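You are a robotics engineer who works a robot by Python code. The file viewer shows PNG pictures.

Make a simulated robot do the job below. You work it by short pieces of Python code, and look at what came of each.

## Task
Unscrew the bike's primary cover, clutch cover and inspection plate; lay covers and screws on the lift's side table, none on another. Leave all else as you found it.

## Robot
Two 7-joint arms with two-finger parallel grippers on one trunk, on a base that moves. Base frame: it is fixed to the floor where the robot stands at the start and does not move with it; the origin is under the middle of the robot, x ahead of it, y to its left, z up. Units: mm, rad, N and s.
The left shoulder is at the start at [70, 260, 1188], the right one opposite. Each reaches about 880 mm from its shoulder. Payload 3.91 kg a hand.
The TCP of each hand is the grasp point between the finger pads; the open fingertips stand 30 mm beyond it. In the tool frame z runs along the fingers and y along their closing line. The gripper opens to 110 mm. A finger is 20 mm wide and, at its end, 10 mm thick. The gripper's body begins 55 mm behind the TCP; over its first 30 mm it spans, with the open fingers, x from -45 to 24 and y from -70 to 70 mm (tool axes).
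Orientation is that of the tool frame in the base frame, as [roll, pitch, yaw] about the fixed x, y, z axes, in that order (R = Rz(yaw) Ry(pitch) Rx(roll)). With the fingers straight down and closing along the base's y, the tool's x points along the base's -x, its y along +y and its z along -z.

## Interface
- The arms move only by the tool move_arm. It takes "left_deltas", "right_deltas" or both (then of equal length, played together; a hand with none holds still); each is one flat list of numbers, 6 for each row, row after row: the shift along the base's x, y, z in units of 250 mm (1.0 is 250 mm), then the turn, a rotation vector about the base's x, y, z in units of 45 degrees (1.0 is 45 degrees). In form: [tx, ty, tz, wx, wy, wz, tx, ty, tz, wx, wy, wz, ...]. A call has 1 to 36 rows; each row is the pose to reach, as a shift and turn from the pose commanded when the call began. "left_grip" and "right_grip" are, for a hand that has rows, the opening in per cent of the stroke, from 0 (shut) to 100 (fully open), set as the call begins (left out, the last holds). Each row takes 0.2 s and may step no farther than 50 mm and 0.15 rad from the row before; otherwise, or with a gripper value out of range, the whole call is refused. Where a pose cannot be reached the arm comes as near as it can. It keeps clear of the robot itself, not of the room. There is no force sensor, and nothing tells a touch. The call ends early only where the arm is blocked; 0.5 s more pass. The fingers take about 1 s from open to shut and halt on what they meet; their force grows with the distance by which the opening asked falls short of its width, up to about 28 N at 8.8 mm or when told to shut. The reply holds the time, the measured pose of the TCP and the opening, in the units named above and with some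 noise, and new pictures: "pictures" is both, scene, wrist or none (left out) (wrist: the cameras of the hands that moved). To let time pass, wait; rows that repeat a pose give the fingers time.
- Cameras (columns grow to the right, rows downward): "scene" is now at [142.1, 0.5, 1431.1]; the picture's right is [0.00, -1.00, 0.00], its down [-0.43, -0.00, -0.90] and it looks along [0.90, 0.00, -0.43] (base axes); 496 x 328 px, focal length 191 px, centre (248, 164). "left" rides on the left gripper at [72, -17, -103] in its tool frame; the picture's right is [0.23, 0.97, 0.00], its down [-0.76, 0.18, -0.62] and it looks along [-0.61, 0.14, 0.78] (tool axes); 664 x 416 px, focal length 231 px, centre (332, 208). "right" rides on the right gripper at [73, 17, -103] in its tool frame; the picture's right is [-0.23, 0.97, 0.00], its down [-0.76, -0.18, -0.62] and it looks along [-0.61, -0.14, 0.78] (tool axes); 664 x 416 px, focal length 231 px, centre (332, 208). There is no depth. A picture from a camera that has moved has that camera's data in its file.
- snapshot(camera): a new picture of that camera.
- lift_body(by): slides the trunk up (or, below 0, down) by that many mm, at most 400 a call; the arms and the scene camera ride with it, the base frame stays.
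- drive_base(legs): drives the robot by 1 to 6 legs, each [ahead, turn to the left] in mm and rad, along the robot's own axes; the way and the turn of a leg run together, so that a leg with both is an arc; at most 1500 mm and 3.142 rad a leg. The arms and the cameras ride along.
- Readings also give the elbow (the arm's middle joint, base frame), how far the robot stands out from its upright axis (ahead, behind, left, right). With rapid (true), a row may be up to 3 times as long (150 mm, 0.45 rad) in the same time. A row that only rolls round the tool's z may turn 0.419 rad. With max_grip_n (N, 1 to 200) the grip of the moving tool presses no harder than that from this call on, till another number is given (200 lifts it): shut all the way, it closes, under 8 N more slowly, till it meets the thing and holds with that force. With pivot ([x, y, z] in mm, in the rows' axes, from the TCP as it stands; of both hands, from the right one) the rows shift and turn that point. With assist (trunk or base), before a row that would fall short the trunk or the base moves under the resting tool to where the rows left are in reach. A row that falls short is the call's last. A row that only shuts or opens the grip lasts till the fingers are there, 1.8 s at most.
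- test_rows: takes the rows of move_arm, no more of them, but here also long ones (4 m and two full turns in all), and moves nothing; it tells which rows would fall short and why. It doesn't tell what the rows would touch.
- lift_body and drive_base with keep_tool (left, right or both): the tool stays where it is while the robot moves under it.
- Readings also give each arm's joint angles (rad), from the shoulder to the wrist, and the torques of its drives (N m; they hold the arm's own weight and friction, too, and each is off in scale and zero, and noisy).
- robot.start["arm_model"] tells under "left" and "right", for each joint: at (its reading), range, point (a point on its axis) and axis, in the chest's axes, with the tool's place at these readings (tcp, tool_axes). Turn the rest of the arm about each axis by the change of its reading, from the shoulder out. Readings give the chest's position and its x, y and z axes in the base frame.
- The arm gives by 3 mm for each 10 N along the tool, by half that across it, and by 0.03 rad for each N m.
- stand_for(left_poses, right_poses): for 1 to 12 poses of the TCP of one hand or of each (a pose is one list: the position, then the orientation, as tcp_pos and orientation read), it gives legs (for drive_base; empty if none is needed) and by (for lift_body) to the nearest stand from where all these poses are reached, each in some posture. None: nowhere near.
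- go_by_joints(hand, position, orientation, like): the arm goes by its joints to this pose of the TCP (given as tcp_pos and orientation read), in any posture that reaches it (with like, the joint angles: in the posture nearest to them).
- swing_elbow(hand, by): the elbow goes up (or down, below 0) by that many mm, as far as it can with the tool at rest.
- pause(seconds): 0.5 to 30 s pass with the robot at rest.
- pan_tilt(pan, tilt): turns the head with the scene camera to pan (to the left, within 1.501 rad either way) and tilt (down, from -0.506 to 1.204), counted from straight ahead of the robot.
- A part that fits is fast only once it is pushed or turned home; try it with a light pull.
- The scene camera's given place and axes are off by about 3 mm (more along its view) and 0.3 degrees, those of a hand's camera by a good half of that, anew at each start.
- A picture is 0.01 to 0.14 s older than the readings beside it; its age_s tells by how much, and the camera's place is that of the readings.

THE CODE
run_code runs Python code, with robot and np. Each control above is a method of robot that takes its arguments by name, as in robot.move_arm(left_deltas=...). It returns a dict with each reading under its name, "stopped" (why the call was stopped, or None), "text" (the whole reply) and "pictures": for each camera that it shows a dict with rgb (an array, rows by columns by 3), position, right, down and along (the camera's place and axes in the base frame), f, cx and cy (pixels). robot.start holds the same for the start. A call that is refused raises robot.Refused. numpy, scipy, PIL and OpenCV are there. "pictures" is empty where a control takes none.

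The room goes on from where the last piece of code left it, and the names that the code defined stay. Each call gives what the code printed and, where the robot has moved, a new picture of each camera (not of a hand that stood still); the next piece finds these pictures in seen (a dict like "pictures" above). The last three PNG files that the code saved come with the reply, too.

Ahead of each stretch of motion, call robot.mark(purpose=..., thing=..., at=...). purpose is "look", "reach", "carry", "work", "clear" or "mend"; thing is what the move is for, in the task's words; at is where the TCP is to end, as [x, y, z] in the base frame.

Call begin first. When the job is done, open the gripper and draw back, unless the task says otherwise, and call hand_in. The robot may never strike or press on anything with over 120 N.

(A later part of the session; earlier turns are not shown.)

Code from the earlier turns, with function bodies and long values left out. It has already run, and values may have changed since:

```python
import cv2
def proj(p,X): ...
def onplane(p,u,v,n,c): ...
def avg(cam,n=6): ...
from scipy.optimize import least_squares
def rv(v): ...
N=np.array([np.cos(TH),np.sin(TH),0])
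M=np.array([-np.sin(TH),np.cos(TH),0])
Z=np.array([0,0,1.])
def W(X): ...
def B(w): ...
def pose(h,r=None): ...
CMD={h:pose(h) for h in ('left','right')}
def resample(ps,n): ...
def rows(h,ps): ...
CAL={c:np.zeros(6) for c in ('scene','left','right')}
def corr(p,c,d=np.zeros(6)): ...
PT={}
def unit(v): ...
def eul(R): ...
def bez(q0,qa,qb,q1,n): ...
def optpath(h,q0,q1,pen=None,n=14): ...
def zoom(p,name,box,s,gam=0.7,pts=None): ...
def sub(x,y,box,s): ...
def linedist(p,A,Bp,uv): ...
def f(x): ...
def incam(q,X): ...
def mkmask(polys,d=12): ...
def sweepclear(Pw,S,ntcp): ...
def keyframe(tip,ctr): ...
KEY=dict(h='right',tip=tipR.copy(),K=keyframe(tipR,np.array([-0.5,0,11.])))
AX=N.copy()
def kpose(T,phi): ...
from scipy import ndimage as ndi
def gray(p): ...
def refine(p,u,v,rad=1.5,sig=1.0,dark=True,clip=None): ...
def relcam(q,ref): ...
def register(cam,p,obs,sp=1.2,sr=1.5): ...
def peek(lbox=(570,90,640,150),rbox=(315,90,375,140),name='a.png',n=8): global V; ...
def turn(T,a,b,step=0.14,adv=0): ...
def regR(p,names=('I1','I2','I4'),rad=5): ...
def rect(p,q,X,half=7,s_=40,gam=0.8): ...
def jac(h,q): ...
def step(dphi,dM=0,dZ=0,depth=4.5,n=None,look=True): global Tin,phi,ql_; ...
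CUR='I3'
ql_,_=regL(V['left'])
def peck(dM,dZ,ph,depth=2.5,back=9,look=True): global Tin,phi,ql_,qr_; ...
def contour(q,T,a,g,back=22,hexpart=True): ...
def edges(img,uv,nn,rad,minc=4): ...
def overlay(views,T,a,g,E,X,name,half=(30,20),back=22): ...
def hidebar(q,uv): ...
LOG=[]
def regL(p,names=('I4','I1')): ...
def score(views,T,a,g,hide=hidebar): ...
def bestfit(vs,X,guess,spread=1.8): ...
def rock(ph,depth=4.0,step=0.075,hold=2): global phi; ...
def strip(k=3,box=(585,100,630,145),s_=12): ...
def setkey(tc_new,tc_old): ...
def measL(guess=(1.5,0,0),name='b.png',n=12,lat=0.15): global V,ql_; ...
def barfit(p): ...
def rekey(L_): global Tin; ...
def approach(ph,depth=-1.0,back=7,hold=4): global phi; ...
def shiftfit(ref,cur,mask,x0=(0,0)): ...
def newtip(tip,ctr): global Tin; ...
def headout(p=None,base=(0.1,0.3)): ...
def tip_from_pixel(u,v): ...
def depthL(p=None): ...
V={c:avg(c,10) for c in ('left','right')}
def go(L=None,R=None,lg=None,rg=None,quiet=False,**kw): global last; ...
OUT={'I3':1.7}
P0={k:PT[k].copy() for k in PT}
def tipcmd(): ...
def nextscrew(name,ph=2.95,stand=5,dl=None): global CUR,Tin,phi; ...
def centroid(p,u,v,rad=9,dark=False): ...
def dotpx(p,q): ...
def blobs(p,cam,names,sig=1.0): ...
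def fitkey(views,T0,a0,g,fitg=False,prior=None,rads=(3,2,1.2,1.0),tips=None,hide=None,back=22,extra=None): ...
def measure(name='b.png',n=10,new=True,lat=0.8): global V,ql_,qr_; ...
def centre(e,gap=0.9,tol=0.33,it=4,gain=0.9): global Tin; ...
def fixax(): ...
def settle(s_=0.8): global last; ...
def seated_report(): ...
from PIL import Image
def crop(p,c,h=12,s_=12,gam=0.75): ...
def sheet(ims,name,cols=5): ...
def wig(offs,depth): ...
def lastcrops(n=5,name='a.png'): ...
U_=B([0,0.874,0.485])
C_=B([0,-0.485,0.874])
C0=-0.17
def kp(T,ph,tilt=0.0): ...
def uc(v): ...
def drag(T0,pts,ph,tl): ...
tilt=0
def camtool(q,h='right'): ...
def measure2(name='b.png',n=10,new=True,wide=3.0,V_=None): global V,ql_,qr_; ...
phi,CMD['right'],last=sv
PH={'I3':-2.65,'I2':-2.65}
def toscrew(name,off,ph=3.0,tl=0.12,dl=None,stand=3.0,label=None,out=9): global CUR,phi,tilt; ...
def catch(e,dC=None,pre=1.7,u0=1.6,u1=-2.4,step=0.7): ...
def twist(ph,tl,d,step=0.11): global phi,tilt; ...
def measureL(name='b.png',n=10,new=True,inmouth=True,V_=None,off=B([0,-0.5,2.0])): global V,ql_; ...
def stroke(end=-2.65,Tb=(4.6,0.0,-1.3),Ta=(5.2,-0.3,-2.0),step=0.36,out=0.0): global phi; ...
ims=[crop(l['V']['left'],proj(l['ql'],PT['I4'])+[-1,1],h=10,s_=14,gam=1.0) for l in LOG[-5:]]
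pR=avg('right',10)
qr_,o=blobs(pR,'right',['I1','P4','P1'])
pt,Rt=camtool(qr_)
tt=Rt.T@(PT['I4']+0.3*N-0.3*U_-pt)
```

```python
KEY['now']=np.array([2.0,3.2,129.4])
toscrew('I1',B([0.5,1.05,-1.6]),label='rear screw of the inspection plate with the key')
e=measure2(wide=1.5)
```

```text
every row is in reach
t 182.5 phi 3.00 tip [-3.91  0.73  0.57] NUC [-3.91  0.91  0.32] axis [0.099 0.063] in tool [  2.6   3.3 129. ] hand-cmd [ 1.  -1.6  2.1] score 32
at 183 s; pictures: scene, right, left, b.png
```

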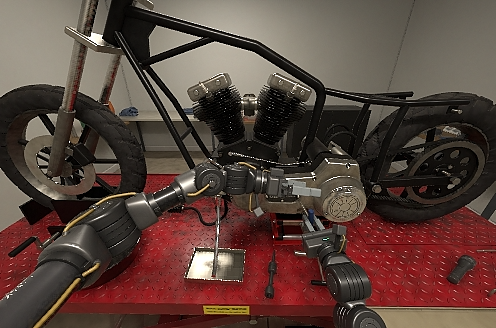

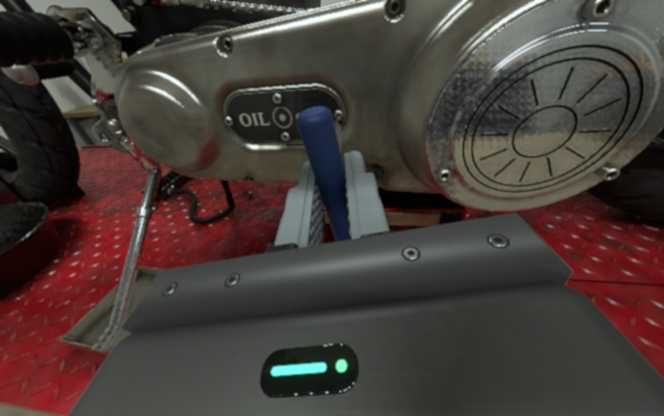

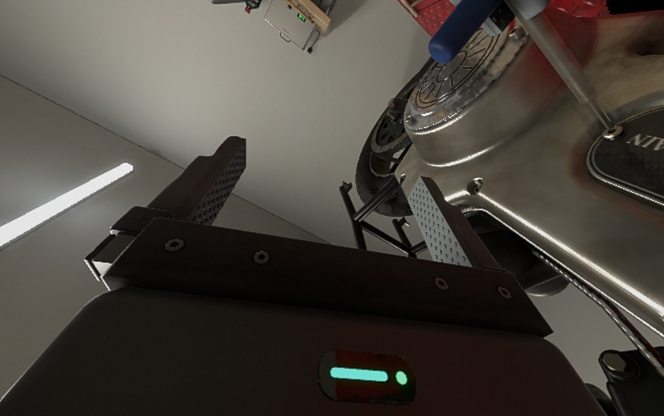

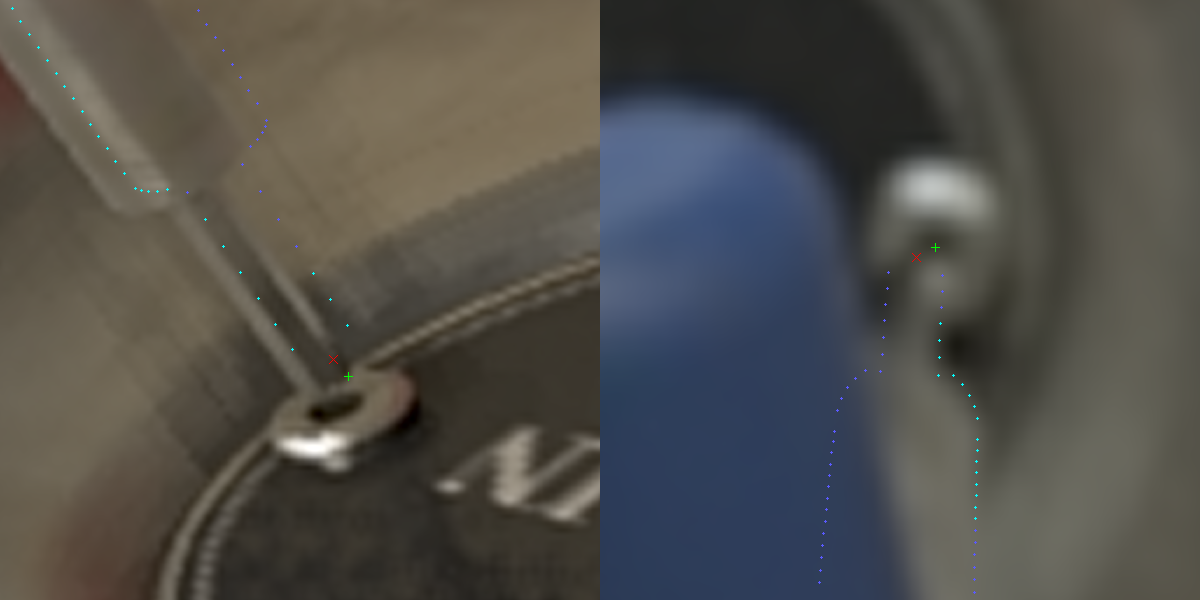

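```python
REF={}
def darkc(p,u,v,r=4):
    g_=np.asarray(p['rgb'],float).mean(2);x0,y0=int(u)-r,int(v)-r;w=g_[y0:y0+2*r+1,x0:x0+2*r+1];yy,xx=np.mgrid[y0:y0+2*r+1,x0:x0+2*r+1]+0.5
    lo=w[r-1:r+2,r-1:r+2].min();hi=np.median(w);m=np.clip((lo+0.75*(hi-lo))-w,0,None)
    lab,_=ndi.label(m>0);k=lab[r-1:r+2,r-1:r+2].ravel()[np.argmin(w[r-1:r+2,r-1:r+2].ravel())];m=m*(lab==k)
    return np.array([(m*xx).sum(),(m*yy).sum()])/m.sum()
def setref(p,uv,X,box,cam='left'):
    q=corr(p,CAL[cam]);d=np.array(uv)-proj(q,X)
    f=lambda x:np.r_[(proj(corr(p,CAL[cam],x),X)-uv)/0.02,x/np.array([1.2]*3+[3]*3)]
    REF[cam]=dict(p=p,q=corr(p,CAL[cam],least_squares(f,np.zeros(6)).x),box=box);print('ref shift',d.round(1))
def shiftof(p0,p1,box):
    a=np.sqrt(np.asarray(p0['rgb'],np.float32).mean(2).clip(0,150));b=np.sqrt(np.asarray(p1['rgb'],np.float32).mean(2).clip(0,150))
    t=a[box[1]:box[3],box[0]:box[2]];m=10;x0,y0=max(box[0]-m,0),max(box[1]-m,0);r=cv2.matchTemplate(b[y0:box[3]+m,x0:box[2]+m],t,cv2.TM_CCOEFF_NORMED)
    j,i=np.unravel_index(r.argmax(),r.shape);Wm=np.array([[1,0,x0+i],[0,1,y0+j]],np.float32)
    cc,Wm=cv2.findTransformECC(t,b,Wm,cv2.MOTION_TRANSLATION,(3,50,1e-5),None,3)
    return Wm[:,2]-np.array(box[:2]),cc
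_blobs=blobs
def blobs(p,cam,names,sig=1.0):
    if cam in REF:
        d,cc=shiftof(REF[cam]['p'],p,REF[cam]['box']);q=dict(REF[cam]['q']);q['rgb']=p['rgb'];q['cx']=q['cx']+d[0];q['cy']=q['cy']+d[1]
        if cc<0.9: print('weak match',cam,cc)
        return q,{}
    return _blobs(p,cam,names,sig)
pL=V['left'];c=proj(ql_,PT['I1'])+np.array([337-348,408-376])/7.5;uv=darkc(pL,*c);print(c,uv)
setref(pL,uv,PT['I1']-0.3*U_+C0*C_,(590,134,655,185))
e=measure2(new=False,wide=2.25)
```

```text
[612.22237374 131.00840348] [611.66007661 131.49289509]
ref shift [-2.3  1.8]
t 182.5 phi 3.00 tip [-3.62  1.03 -0.38] NUC [-3.62  0.71 -0.66] axis [0.109 0.04 ] in tool [  1.6   2.9 129.3] hand-cmd [ 1.  -1.6  2.1] score 41
at 183 s; pictures: b.png
```

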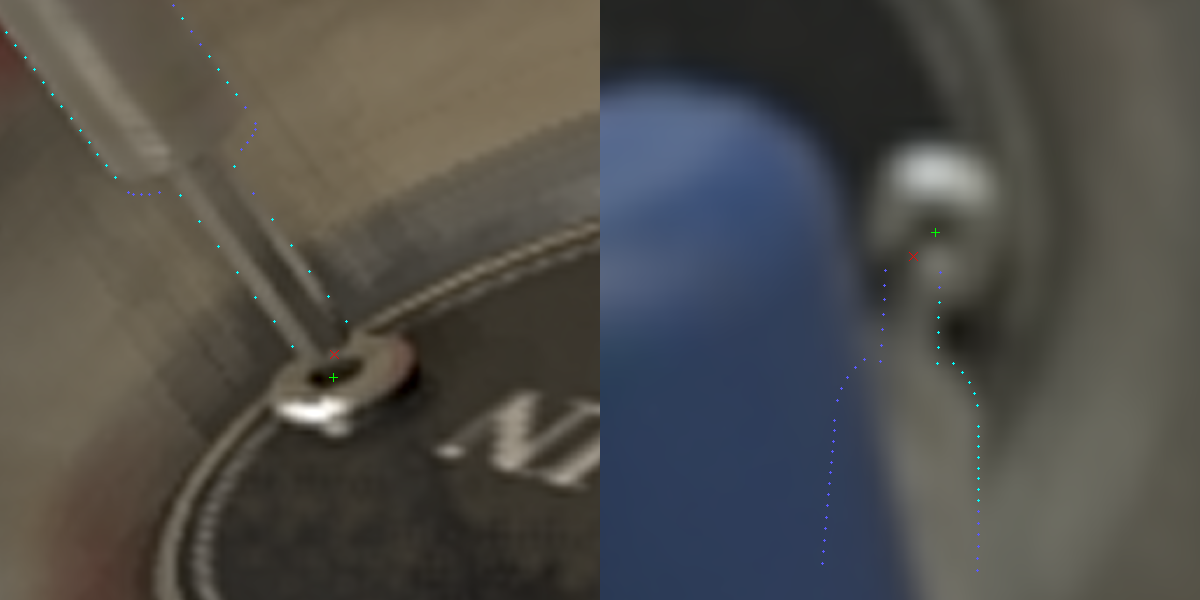

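```python
e=-4.2*N+0.1*U_+(-0.66+C0)*C_
catch(e,u0=1.2,u1=-2.6,pre=1.8)
e=measureL();lastcrops()
```

```text
t 185.1 phi 3.00 NUC [ 1.4  -0.29  0.68] axis [0.118 0.063] cmd [ 3.5  -2.56 -1.08] score 23
at 185 s; pictures: scene, right, b.png, a.png
```

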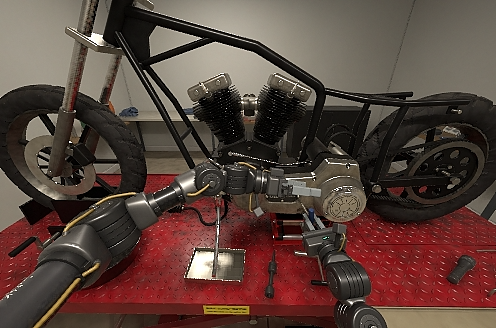

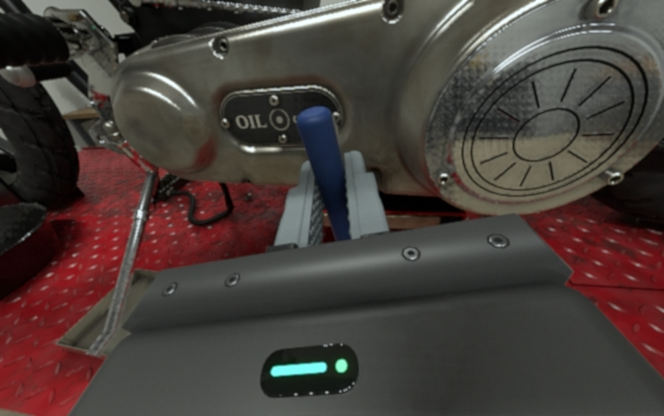

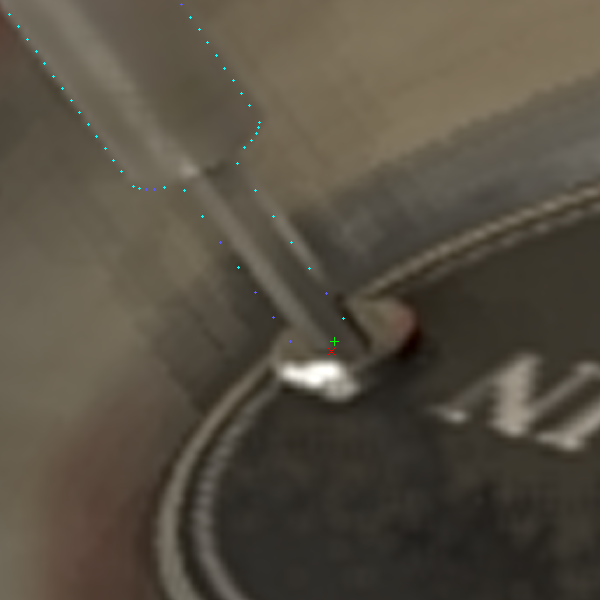

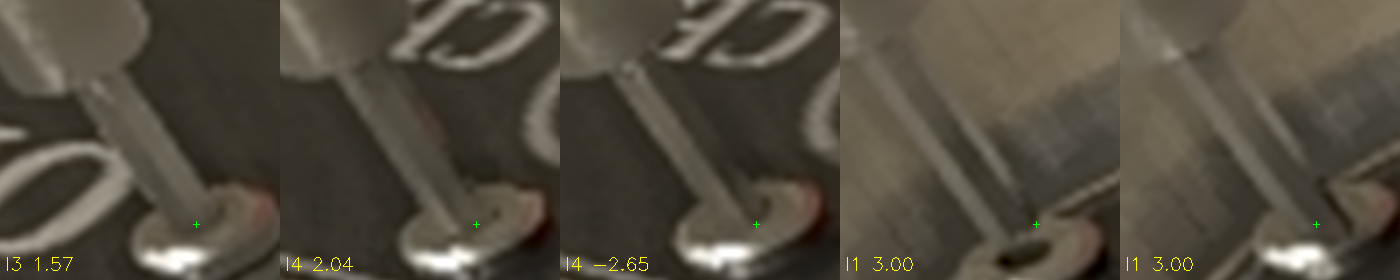

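```python
zoom(avg('right',8),'c.png',(300,80,380,160),8)
T0=tipcmd()
go(R=drag(T0,[(-0.8,0),(-1.5,-0.5),(-1.6,-1.2),(-1.6,-1.9),(-1.6,-2.6)],phi,tilt),quiet=True);settle(0.5)
e=measureL();lastcrops()
a_=np.array(Image.open('c.png'));zoom(avg('right',8),'c.png',(300,80,380,160),8);Image.fromarray(np.hstack([a_,np.array(Image.open('c.png'))])).save('c.png')
```

```text
t 187.1 phi 3.00 NUC [-0.66 -0.29 -0.43] axis [0.146 0.058] cmd [ 1.9  -5.15 -1.08] score 37
at 187 s; pictures: scene, b.png, a.png, c.png
```

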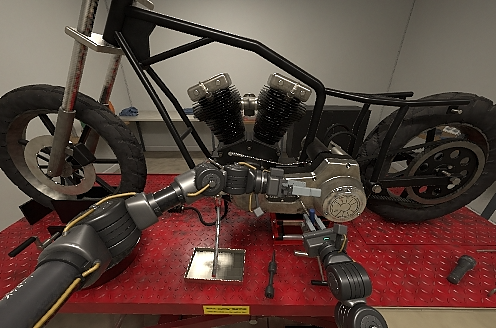

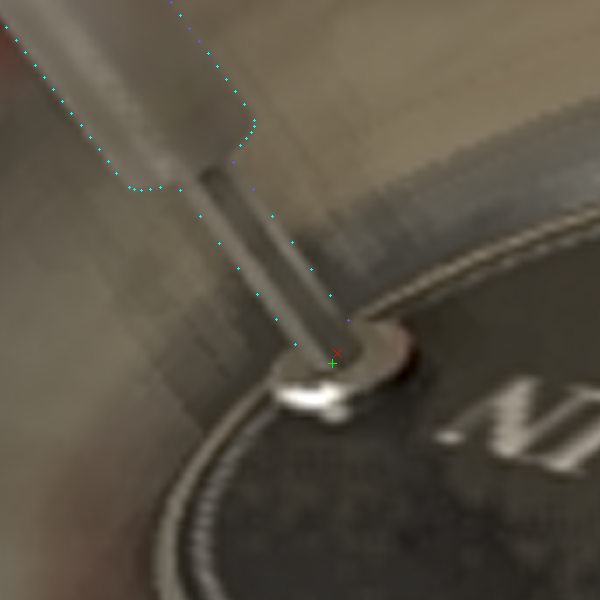

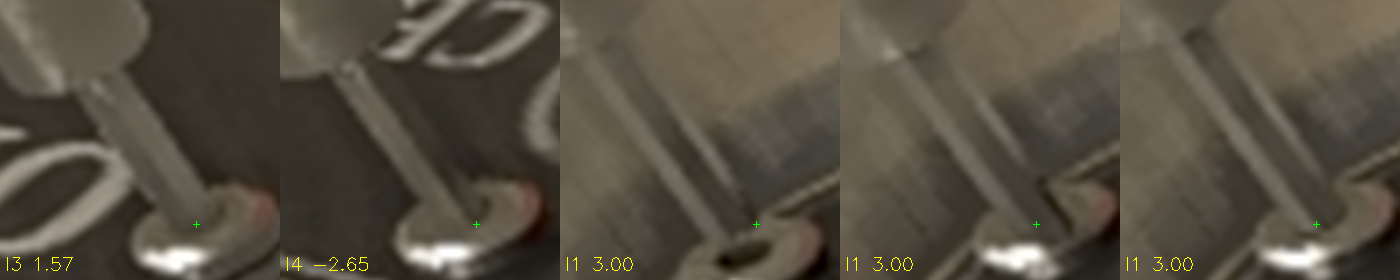

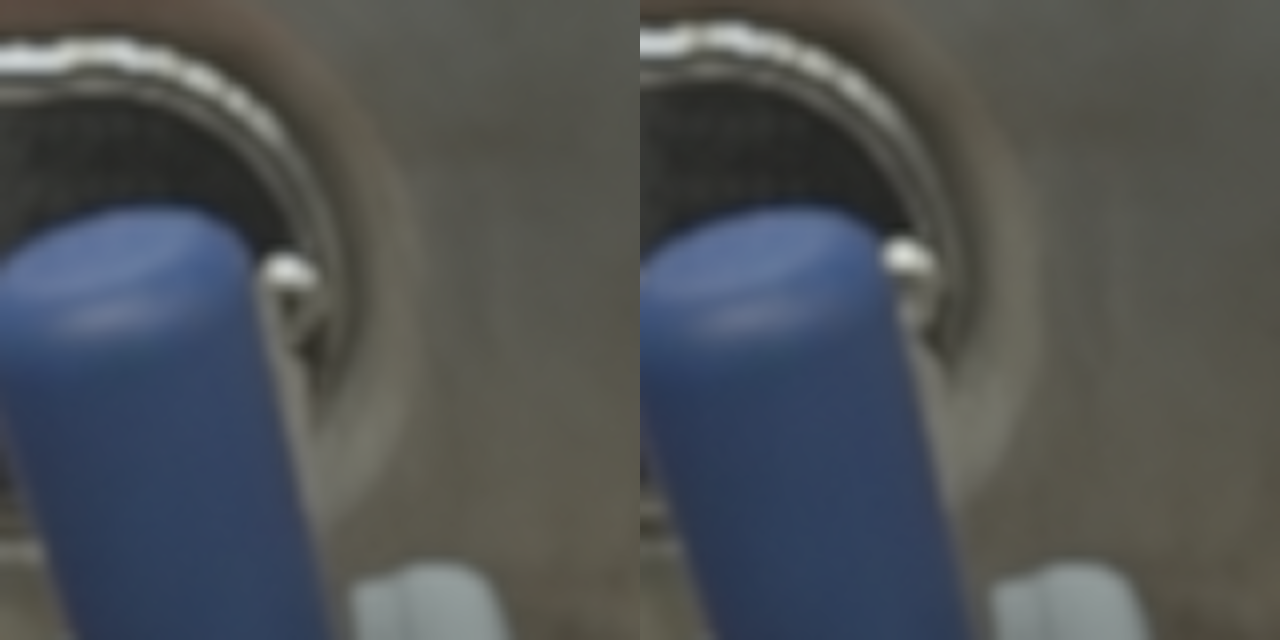

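```python
robot.mark(purpose='work',thing='rear screw of the inspection plate',at=kp(PT['I1'],2.0)[0].tolist())
twist(2.45,0.07,0.8*AX+0.4*M+0.4*C_+0.5*U_);
e=measureL(name=None)
twist(1.9,0.0,1.6*AX+0.4*M+1.2*U_);settle(0.5)
e=measureL();lastcrops()
ims=[crop(l['V']['left'],proj(l['ql'],PT['I1'])+[-1,1],h=10,s_=14,gam=1.0) for l in LOG[-5:]];sheet(ims,'c.png')
```

```text
t 188.4 phi 2.45 NUC [ 0.28 -0.29 -1.78] axis [0.098 0.023] cmd [ 2.7  -4.3  -0.87] score 35
t 190.8 phi 1.90 NUC [ 2.52 -0.3  -0.76] axis [ 0.022 -0.007] cmd [ 4.3  -2.76 -1.07] score 8
at 191 s; pictures: scene, right, b.png, a.png, c.png
```

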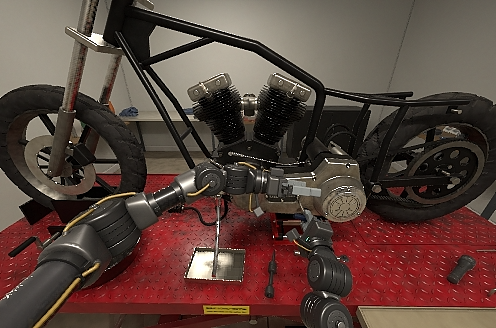

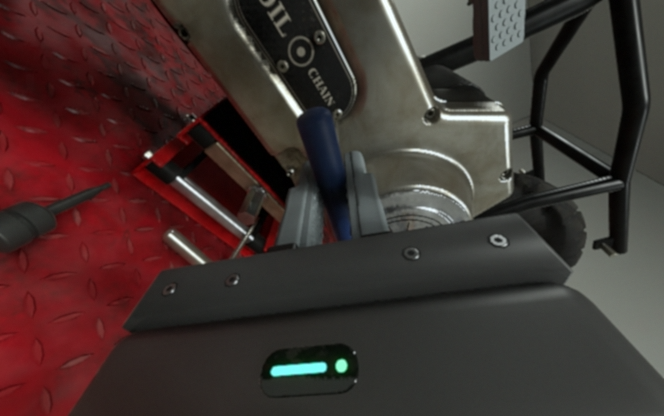

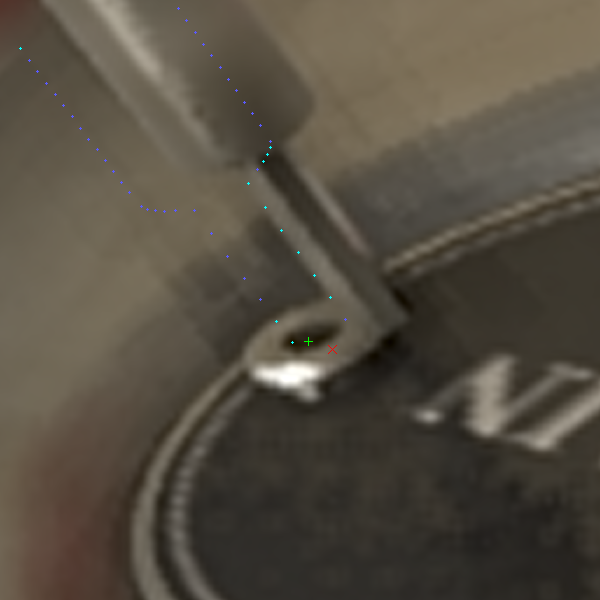

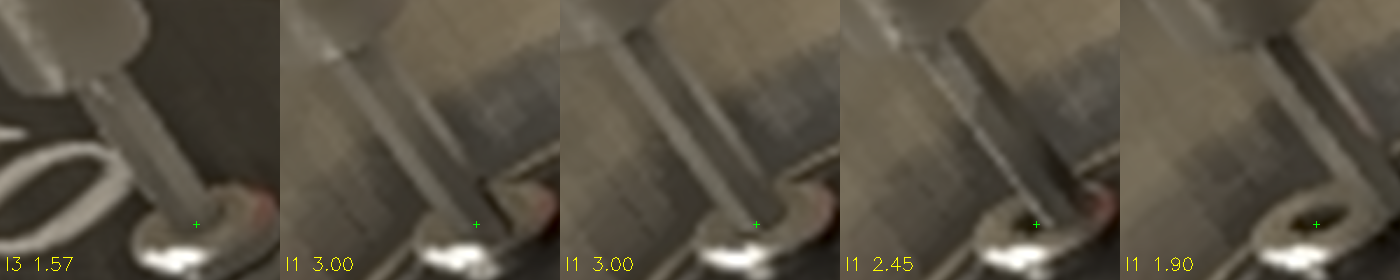

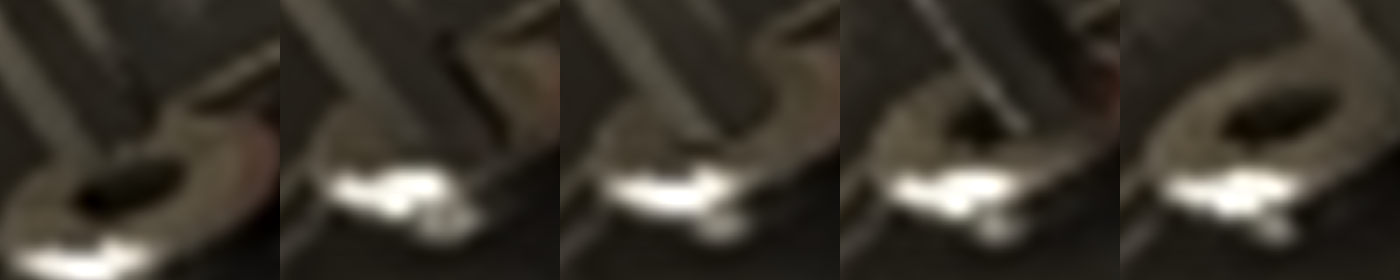

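```python
L4=[l for l in LOG if l.get('cur')=='I4'];L2=[l for l in LOG if 'T' in l and np.linalg.norm(l['T']-P0['I2'])<8]
ims=[]
for nm,a,b in (('I4',L4[1],L4[-1]),('I2',L2[-3],L2[-1])):
    for l in (a,b):
        t=crop(l['V']['left'],proj(l['ql'],PT[nm])+[0,1],h=14,s_=20,gam=0.7)
        for x in range(0,560,40): t[:,x]=t[:,x]*0.8+50;t[x]=t[x]*0.8+50
        ims.append(t)
sheet(ims,'a.png',2)
```

```text
at 191 s; pictures: a.png
```

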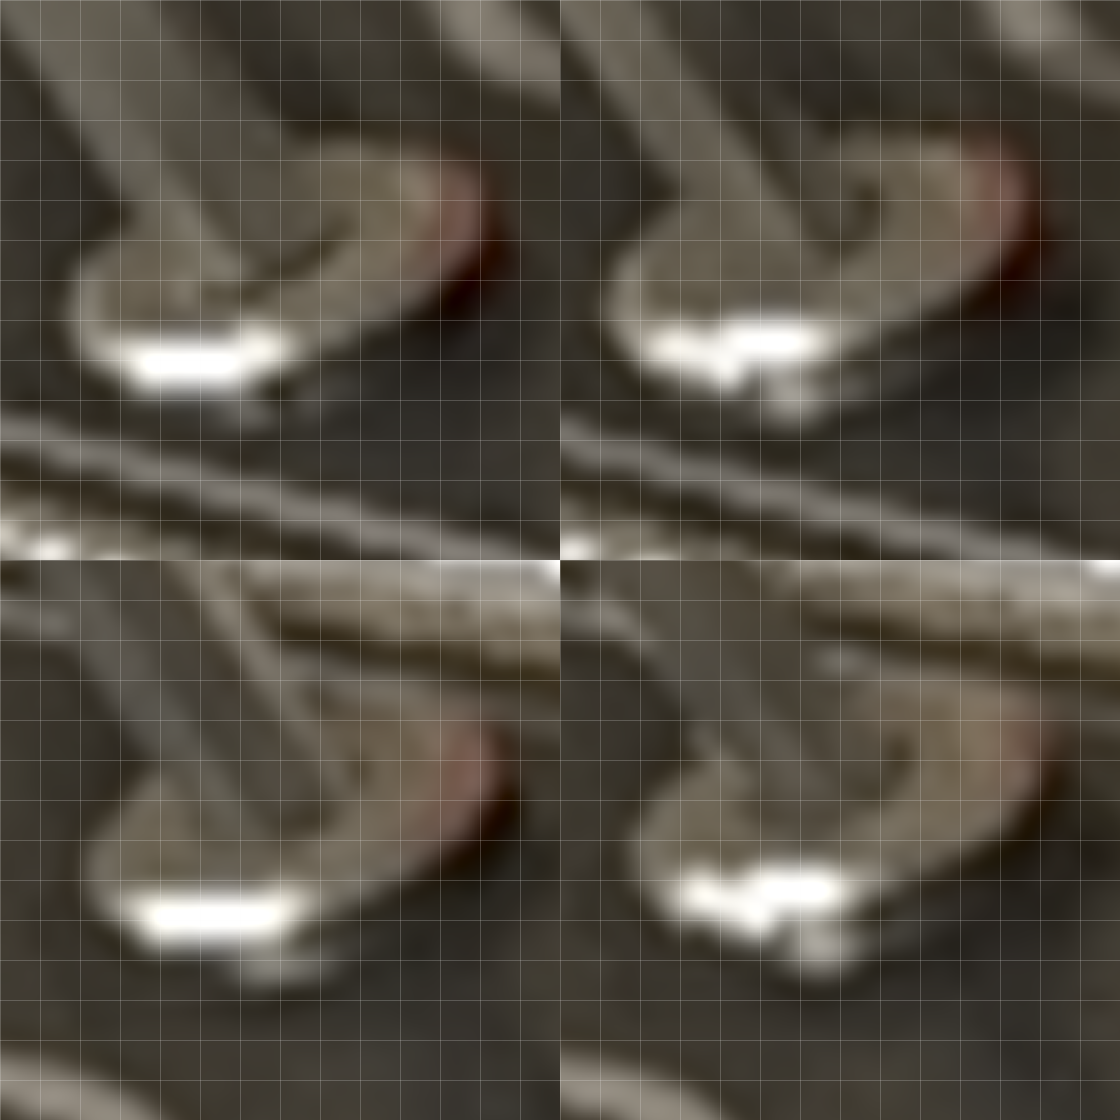

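```python
Xt=onplane(ql_,*(proj(ql_,PT['I1'])+[10.0,-3.0]),N,PT['I1']@N);print(uc(Xt-PT['I1']))
pR=avg('right',8);qr_,o=blobs(pR,'right',['P4','P5']);pt,Rt=camtool(qr_);tt=Rt.T@(Xt-pt);print(tt)
KEY['now']=np.array([tt[0],tt[1],129.3])
def cmdfor(X,ph,tl,off):
    """commanded tip so that the real tip (KEY now) comes to X; off = hand-cmd"""
    R=kp(X,ph,tl)[1];return X-off-R@(KEY['now']-KEY['tip'])
Tn=cmdfor(PT['I1']+0.3*U_+(0.9+C0)*C_,3.05,0.12,B([1.0,-1.5,2.1]));print(uc(Tn-PT['I1']))
robot.mark(purpose='mend',thing='seat the key in the rear screw of the inspection plate',at=kp(Tn,3.05,0.12)[0].tolist())
T0=tipcmd();P=[kp(T0-6*AX,phi,0)]+[kp((T0-7*AX)*(1-t)+(Tn-3*AX)*t,phi+(3.05-phi)*t,0.12*t) for t in (0.25,0.5,0.75,1)]+[kp(Tn-2*AX,3.05,0.12)]
phi=3.05;tilt=0.12
go(R=P,rapid=True,quiet=True);settle(0.7)
e=measure2(wide=2.25)
```

```text
[ 0.    0.99 -3.99]
[  5.80362396   0.14563473 129.23970548]
[ 1.64 -5.   -2.05]
t 193.6 phi 3.05 tip [-3.62 -0.19  0.89] NUC [-3.62  0.27  1.04] axis [0.134 0.077] in tool [  5.7   0.5 128.3] hand-cmd [ 0.3 -1.2  2.4] score 47
at 194 s; pictures: scene, right, b.png
```

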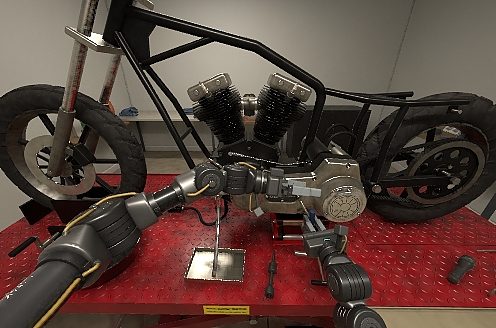

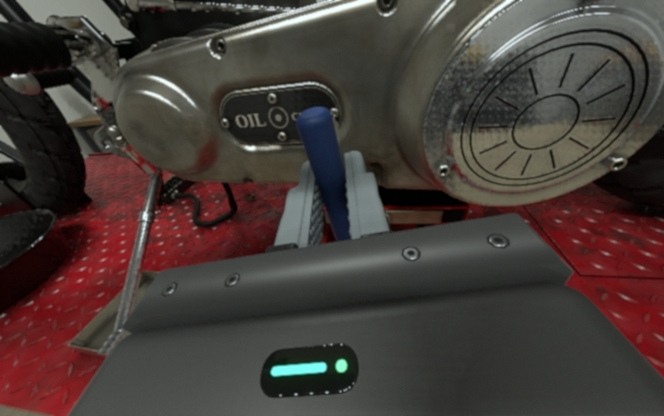

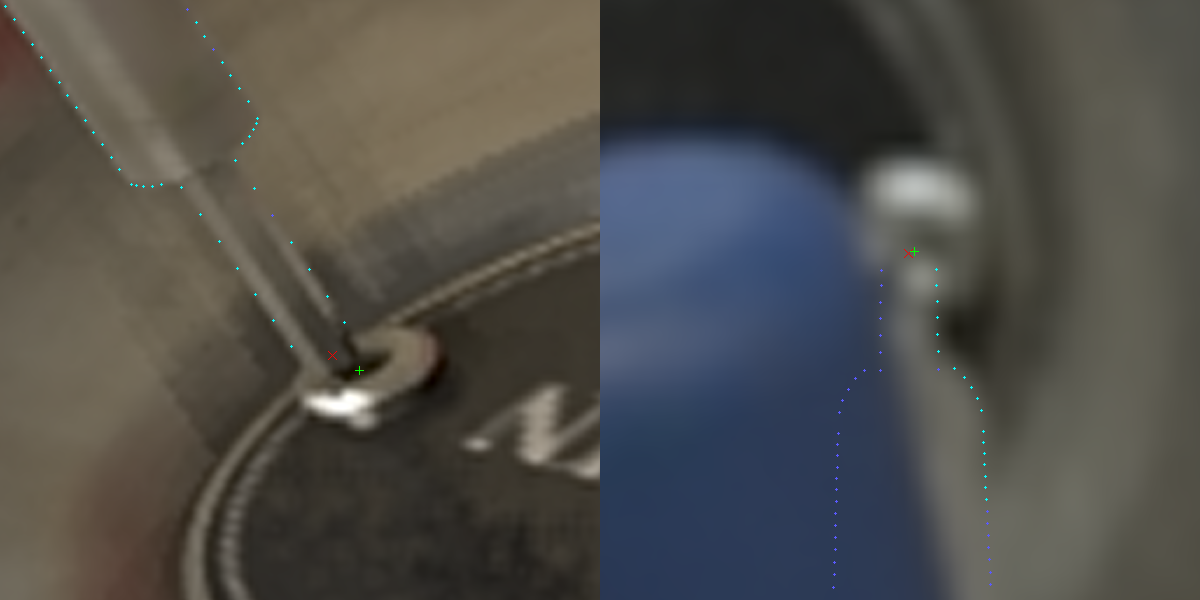

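```python
def adopt():
    KEY['tip']=np.array([KEY['now'][0],KEY['now'][1],131.0]);KEY['K']=keyframe(KEY['tip'],KEY['ctr'])
adopt()
def rollin(e,ph,pre=2.4,u=0.35,c=0.9,tl=None,drift=0.0*M,step=0.1):
    global phi,tilt
    n_,u_,c_=uc(e);T0=tipcmd()+(c-c_)*C_+(u-u_)*U_-n_*AX;tl=tilt if tl is None else tl
    P=[kp(T0+d*AX,phi,tilt) for d in (min(n_+1,-1.5),-0.8,0.5,pre)]
    n=int(np.ceil((phi-ph)/step))
    P+=[kp(T0+pre*AX+(drift-c*C_-(u+0.3)*U_)*min(1,1.6*t),phi+(ph-phi)*t,tilt+(tl-tilt)*t) for t in np.linspace(0,1,n+1)[1:]]
    phi=ph;tilt=tl;go(R=P,quiet=True);settle(0.5)
robot.mark(purpose='work',thing='rear screw of the inspection plate',at=kp(PT['I1'],2.0)[0].tolist())
rollin(e,2.25,drift=-0.3*M)
e=measureL();lastcrops()
```

```text
TEXT: ["right hand out of reach, approached as far as the arm can: row 1 (row 1: the arm would meet the robot's body; short by 6.0 mm and 0.052 rad)"]
t 194.4 phi 2.25 NUC [-4.01 -0.3   1.08] axis [0.103 0.061] cmd [ 4.75 -0.36 -2.58] score 35
at 194 s; pictures: scene, b.png, a.png
```

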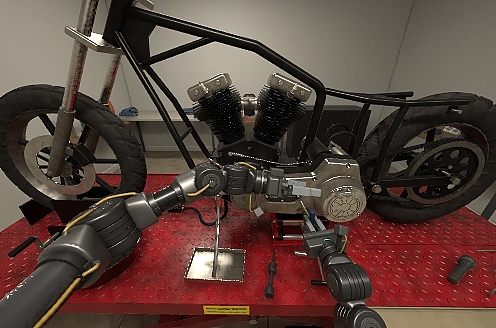

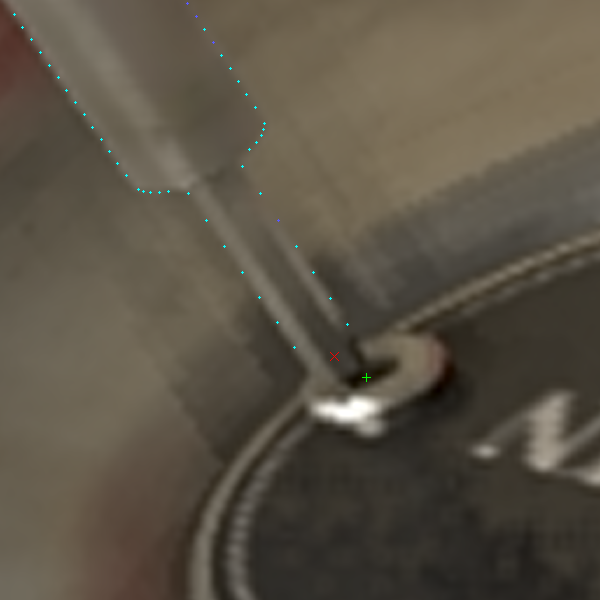

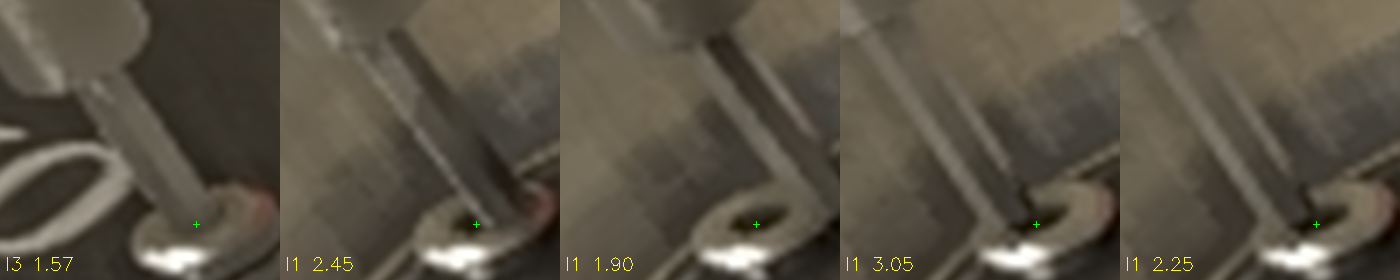

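```python
CMD['right']=LOG[-2]['cmd'];phi=3.05;tilt=0.12
print(W(pose('right')[0]-CMD['right'][0]).round(1),last['right_joint angles'] if 'right_joint angles' in last else [k for k in last])
_go=go
def go(L=None,R=None,check=True,**kw):
    if check:
        n=max(len(L or []),len(R or []));a={}
        if n<=36:
            if L: a['left_deltas']=rows('left',resample(L,n))
            if R: a['right_deltas']=rows('right',resample(R,n))
            t=robot.test_rows(**a)['text']
            if 'every row is in reach' not in t: print(t[:600]);raise RuntimeError('not in reach; nothing moved')
    return _go(L=L,R=R,**kw)
def kpa(T,ph,a):
    a=unit(a);x=unit(-Z+a*(a@Z));Kw=np.stack([x,np.cross(a,x),a],1)@rv(Z*ph);R=Kw@KEY['K'].T
    return T-R@KEY['tip'],R
a_now=CMD['right'][1]@KEY['K'][:,2];print(W(a_now))
for ph in (3.05,2.95,2.85):
  for tl in (0.12,0.14,0.16):
    print(ph,tl,robot.test_rows(right_deltas=rows('right',[kp(tipcmd()+d*AX,ph,tl) for d in (0,3,6)]))['text'][:150])
```

```text
[ 0.1 -0.8  0.6] [0.175, -0.168, 0.082, 2.1, -0.241, -0.688, 3.009]
[0.98630977 0.14270835 0.08262784]
3.05 0.12 right hand would fall short: row 1, 2, 3 (row 1: the arm would meet the robot's body; short by 6.0 mm and 0.052 rad; another posture of the arm reache
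3.05 0.14 right hand would fall short: row 1, 2, 3 (row 1: the arm would meet the robot's body; short by 3.0 mm and 0.017 rad; another posture of the arm reache
3.05 0.16 every row is in reach
2.95 0.12 right hand would fall short: row 1, 2, 3 (row 1: the arm would meet the robot's body; short by 6.0 mm and 0.105 rad; another posture of the arm reache
2.95 0.14 every row is in reach
2.95 0.16 every row is in reach
2.85 0.12 every row is in reach
2.85 0.14 every row is in reach
2.85 0.16 every row is in reach
at 194 s; pictures: scene
```

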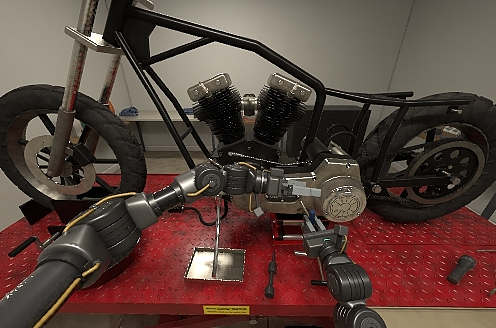

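```python
tilt=0.164
e=-3.62*N+0.27*U_+(1.04+C0)*C_
rollin(e,2.25,tl=0.11,drift=-0.3*M)
e=measureL();lastcrops()
```

```text
right hand would fall short: row 3 (row 3: the arm would meet the robot's body; short by 3.0 mm and 0.0 rad; another posture of the arm reaches the last pose; with assist the robot looks for a place from which the rows are in reach)
Traceback (most recent call last):
  File "code135", line 3, in <module>
    rollin(e,2.25,tl=0.11,drift=-0.3*M)
    ~~~~~~^^^^^^^^^^^^^^^^^^^^^^^^^^^^^
  File "code133", line 10, in rollin
    phi=ph;tilt=tl;go(R=P,quiet=True);settle(0.5)
                   ~~^^^^^^^^^^^^^^^^
  File "code134", line 11, in go
    if 'every row is in reach' not in t: print(t[:600]);raise RuntimeError('not in reach; nothing moved')
                                                        ^^^^^^^^^^^^^^^^^^^^^^^^^^^^^^^^^^^^^^^^^^^^^^^^^
RuntimeError: not in reach; nothing moved
at 194 s; pictures: scene
```

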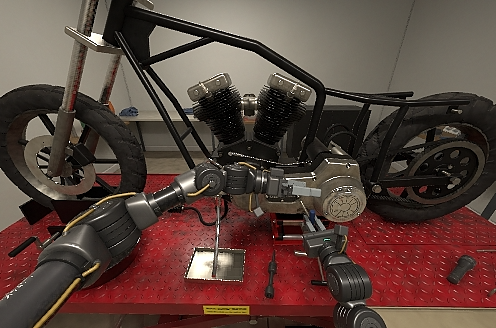

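```python
phi=3.05;tilt=0.164
def rollin(e,ph,pre=2.4,u=0.35,c=0.9,tl=None,drift=0.0*M,step=0.1,ph0=None,tl0=None):
    global phi,tilt
    n_,u_,c_=uc(e);T0=tipcmd()+(c-c_)*C_+(u-u_)*U_-n_*AX;tl=tilt if tl is None else tl
    p0=phi if ph0 is None else ph0;t0=tilt if tl0 is None else tl0
    P=[kp(T0+d*AX,p0,t0) for d in (min(n_+0.5,-1.5),-1.5,-0.6,0.7,pre)]
    n=int(np.ceil((p0-ph)/step))
    P+=[kp(T0+pre*AX+(drift-c*C_-(u+0.3)*U_)*min(1,1.6*t),p0+(ph-p0)*t,t0+(tl-t0)*t) for t in np.linspace(0,1,n+1)[1:]]
    go(R=P,quiet=True);phi=ph;tilt=tl;settle(0.5)
rollin(e,2.1,tl=0.11,drift=-0.3*M,ph0=2.92)
e=measureL();lastcrops()
```

```text
t 198.2 phi 2.10 NUC [ 0.01 -0.29 -0.41] axis [0.094 0.053] cmd [ 4.75 -0.36 -2.58] score 37
at 198 s; pictures: scene, right, b.png, a.png
```

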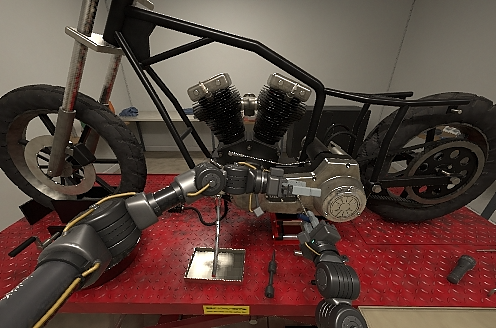

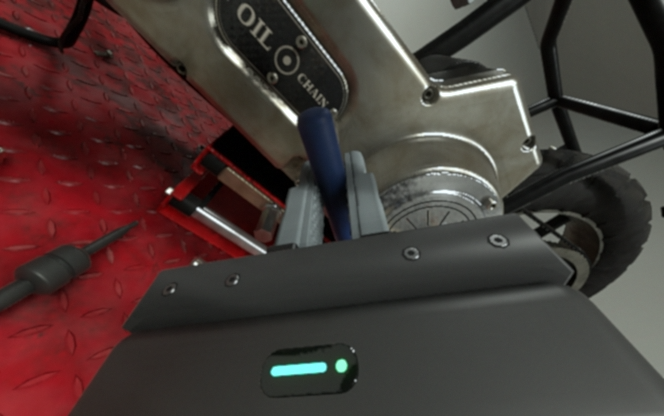

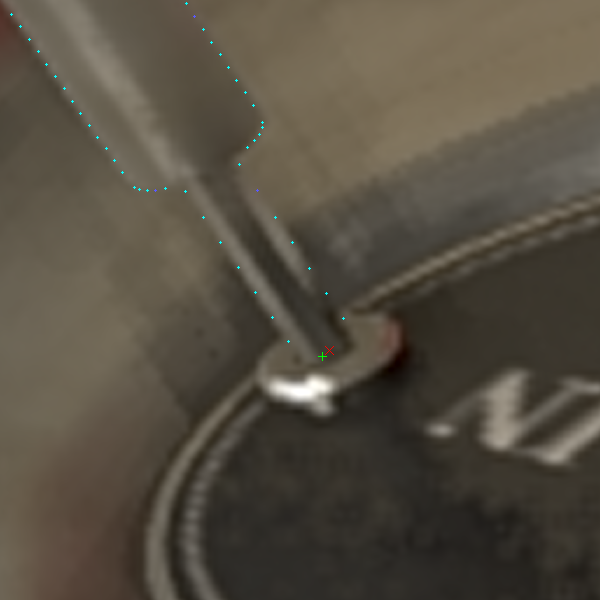

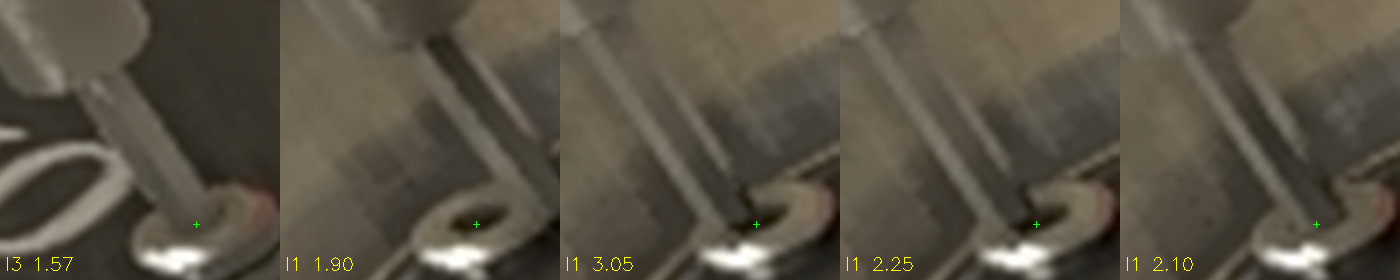

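```python
twist(1.75,0.06,0.5*AX+0.3*C_);settle(0.5)
e=measureL();lastcrops()
```

```text
t 199.9 phi 1.75 NUC [-0.02 -0.28 -0.85] axis [0.047 0.026] cmd [ 5.25 -0.36 -2.28] score 33
at 200 s; pictures: scene, right, b.png, a.png
```

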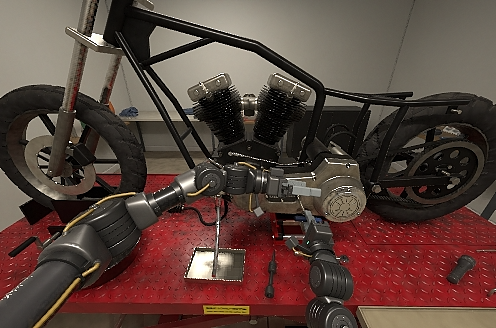

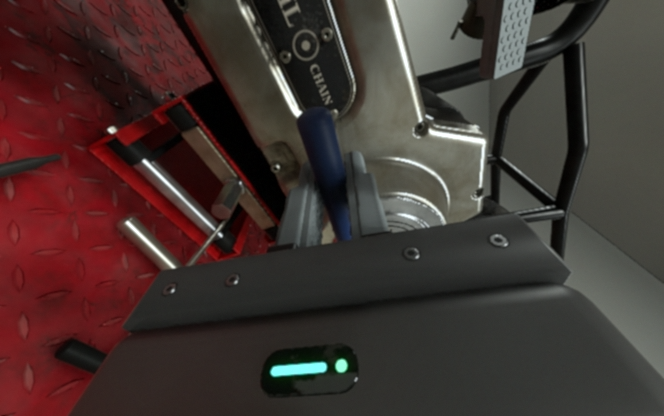

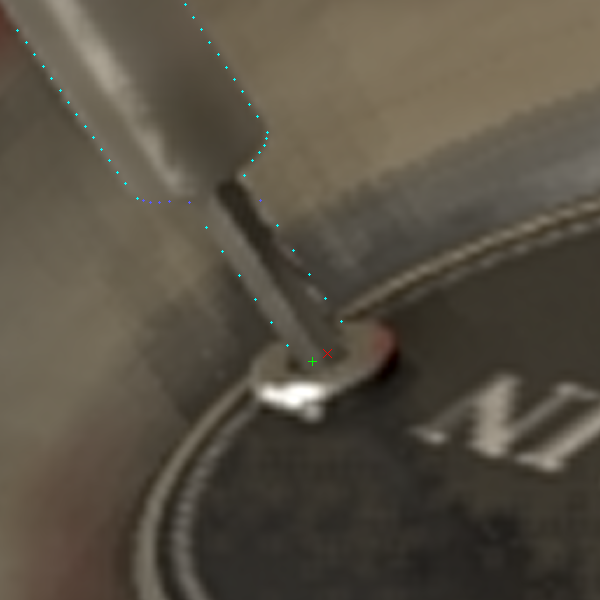

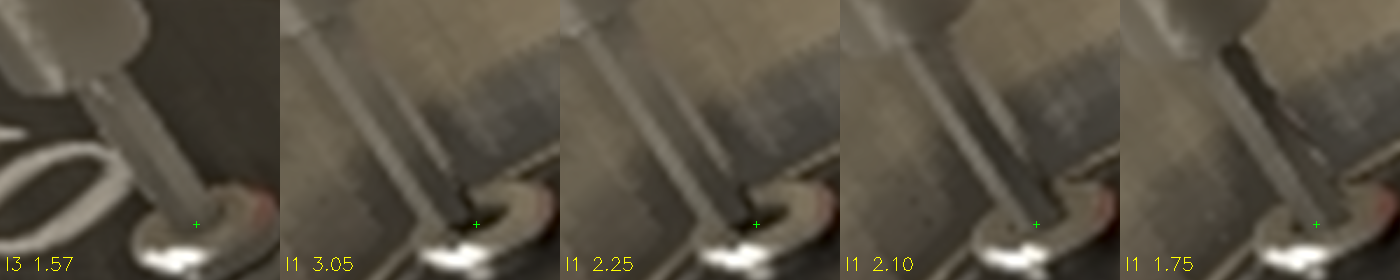

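```python
e=measure2(wide=1.5)
ims=[crop(l['V']['left'],proj(l['ql'],PT['I1'])+[-1,-1],h=10,s_=20,gam=0.6) for l in (LOG[-1],LOG[-3],LOG[-4])]+[crop(l['V']['left'],proj(l['ql'],PT['I4'])+[-1,-1],h=10,s_=20,gam=0.6) for l in L4[1:4]];sheet(ims,'c.png',3)
```

```text
t 199.9 phi 1.75 tip [1.19 2.6  0.34] NUC [ 1.19  2.43 -0.79] axis [0.059 0.034] in tool [  7.7   0.3 129.3] hand-cmd [-2.4 -0.3  2.5] score 33
at 200 s; pictures: b.png, c.png
```

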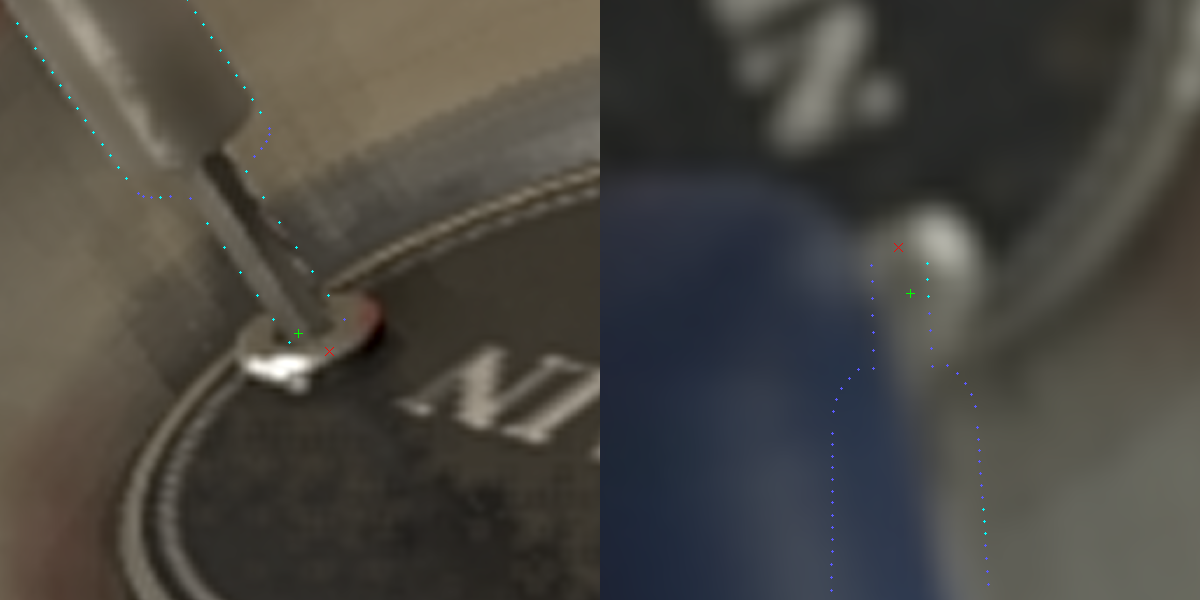

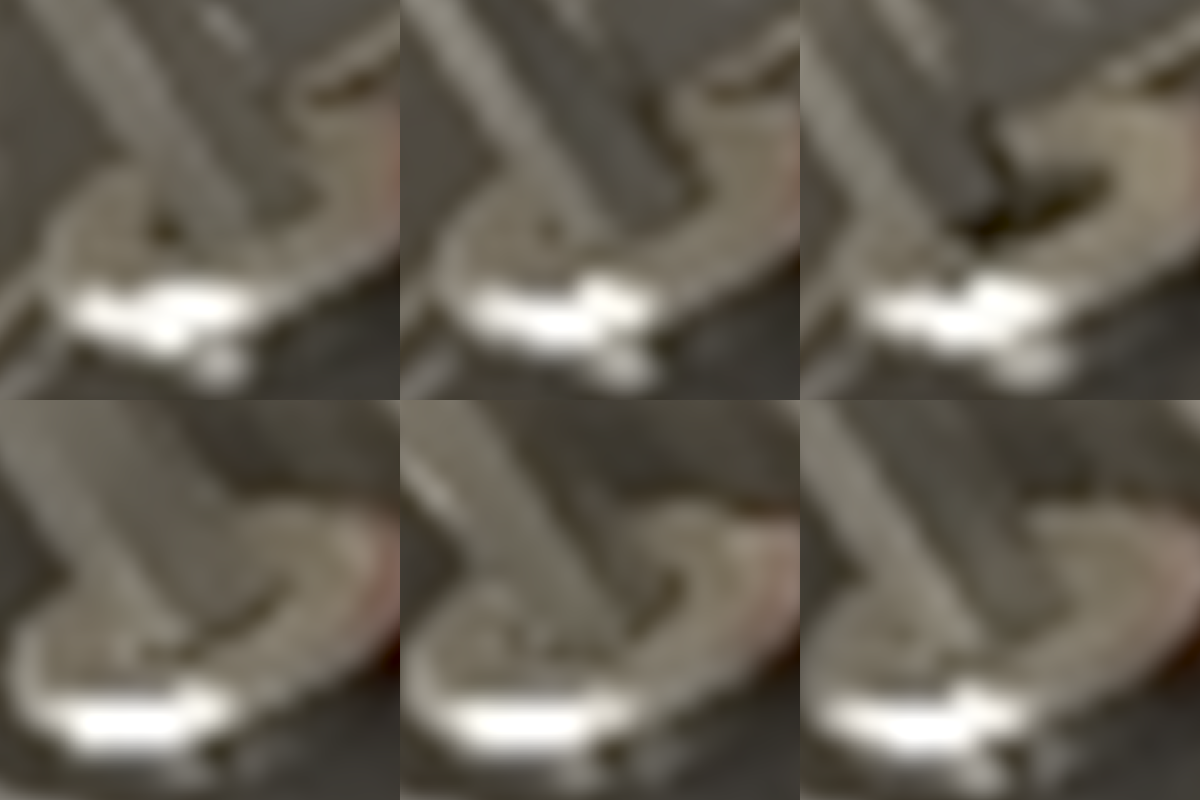

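```python
KEY['now']=np.array([5.7,0.5,129.3])
robot.mark(purpose='mend',thing='seat the key in the rear screw of the inspection plate',at=kp(PT['I1'],2.0,0.1)[0].tolist())
T0=tipcmd();T1=T0-4.6*AX+0.5*C_+1.0*U_
go(R=[kp(T0-3*AX,phi,tilt),kp(T1-AX,1.9,0.08),kp(T1,2.05,0.1),kp(T1,2.05,0.1)],quiet=True,rapid=True);phi=2.05;tilt=0.1;settle(0.7)
e=measureL(inmouth=False);lastcrops()
```

```text
t 201.6 phi 2.05 NUC [-1.04 -0.85 -0.71] axis [0.077 0.04 ] cmd [ 0.65  0.64 -1.78] score 37
at 202 s; pictures: scene, right, b.png, a.png
```

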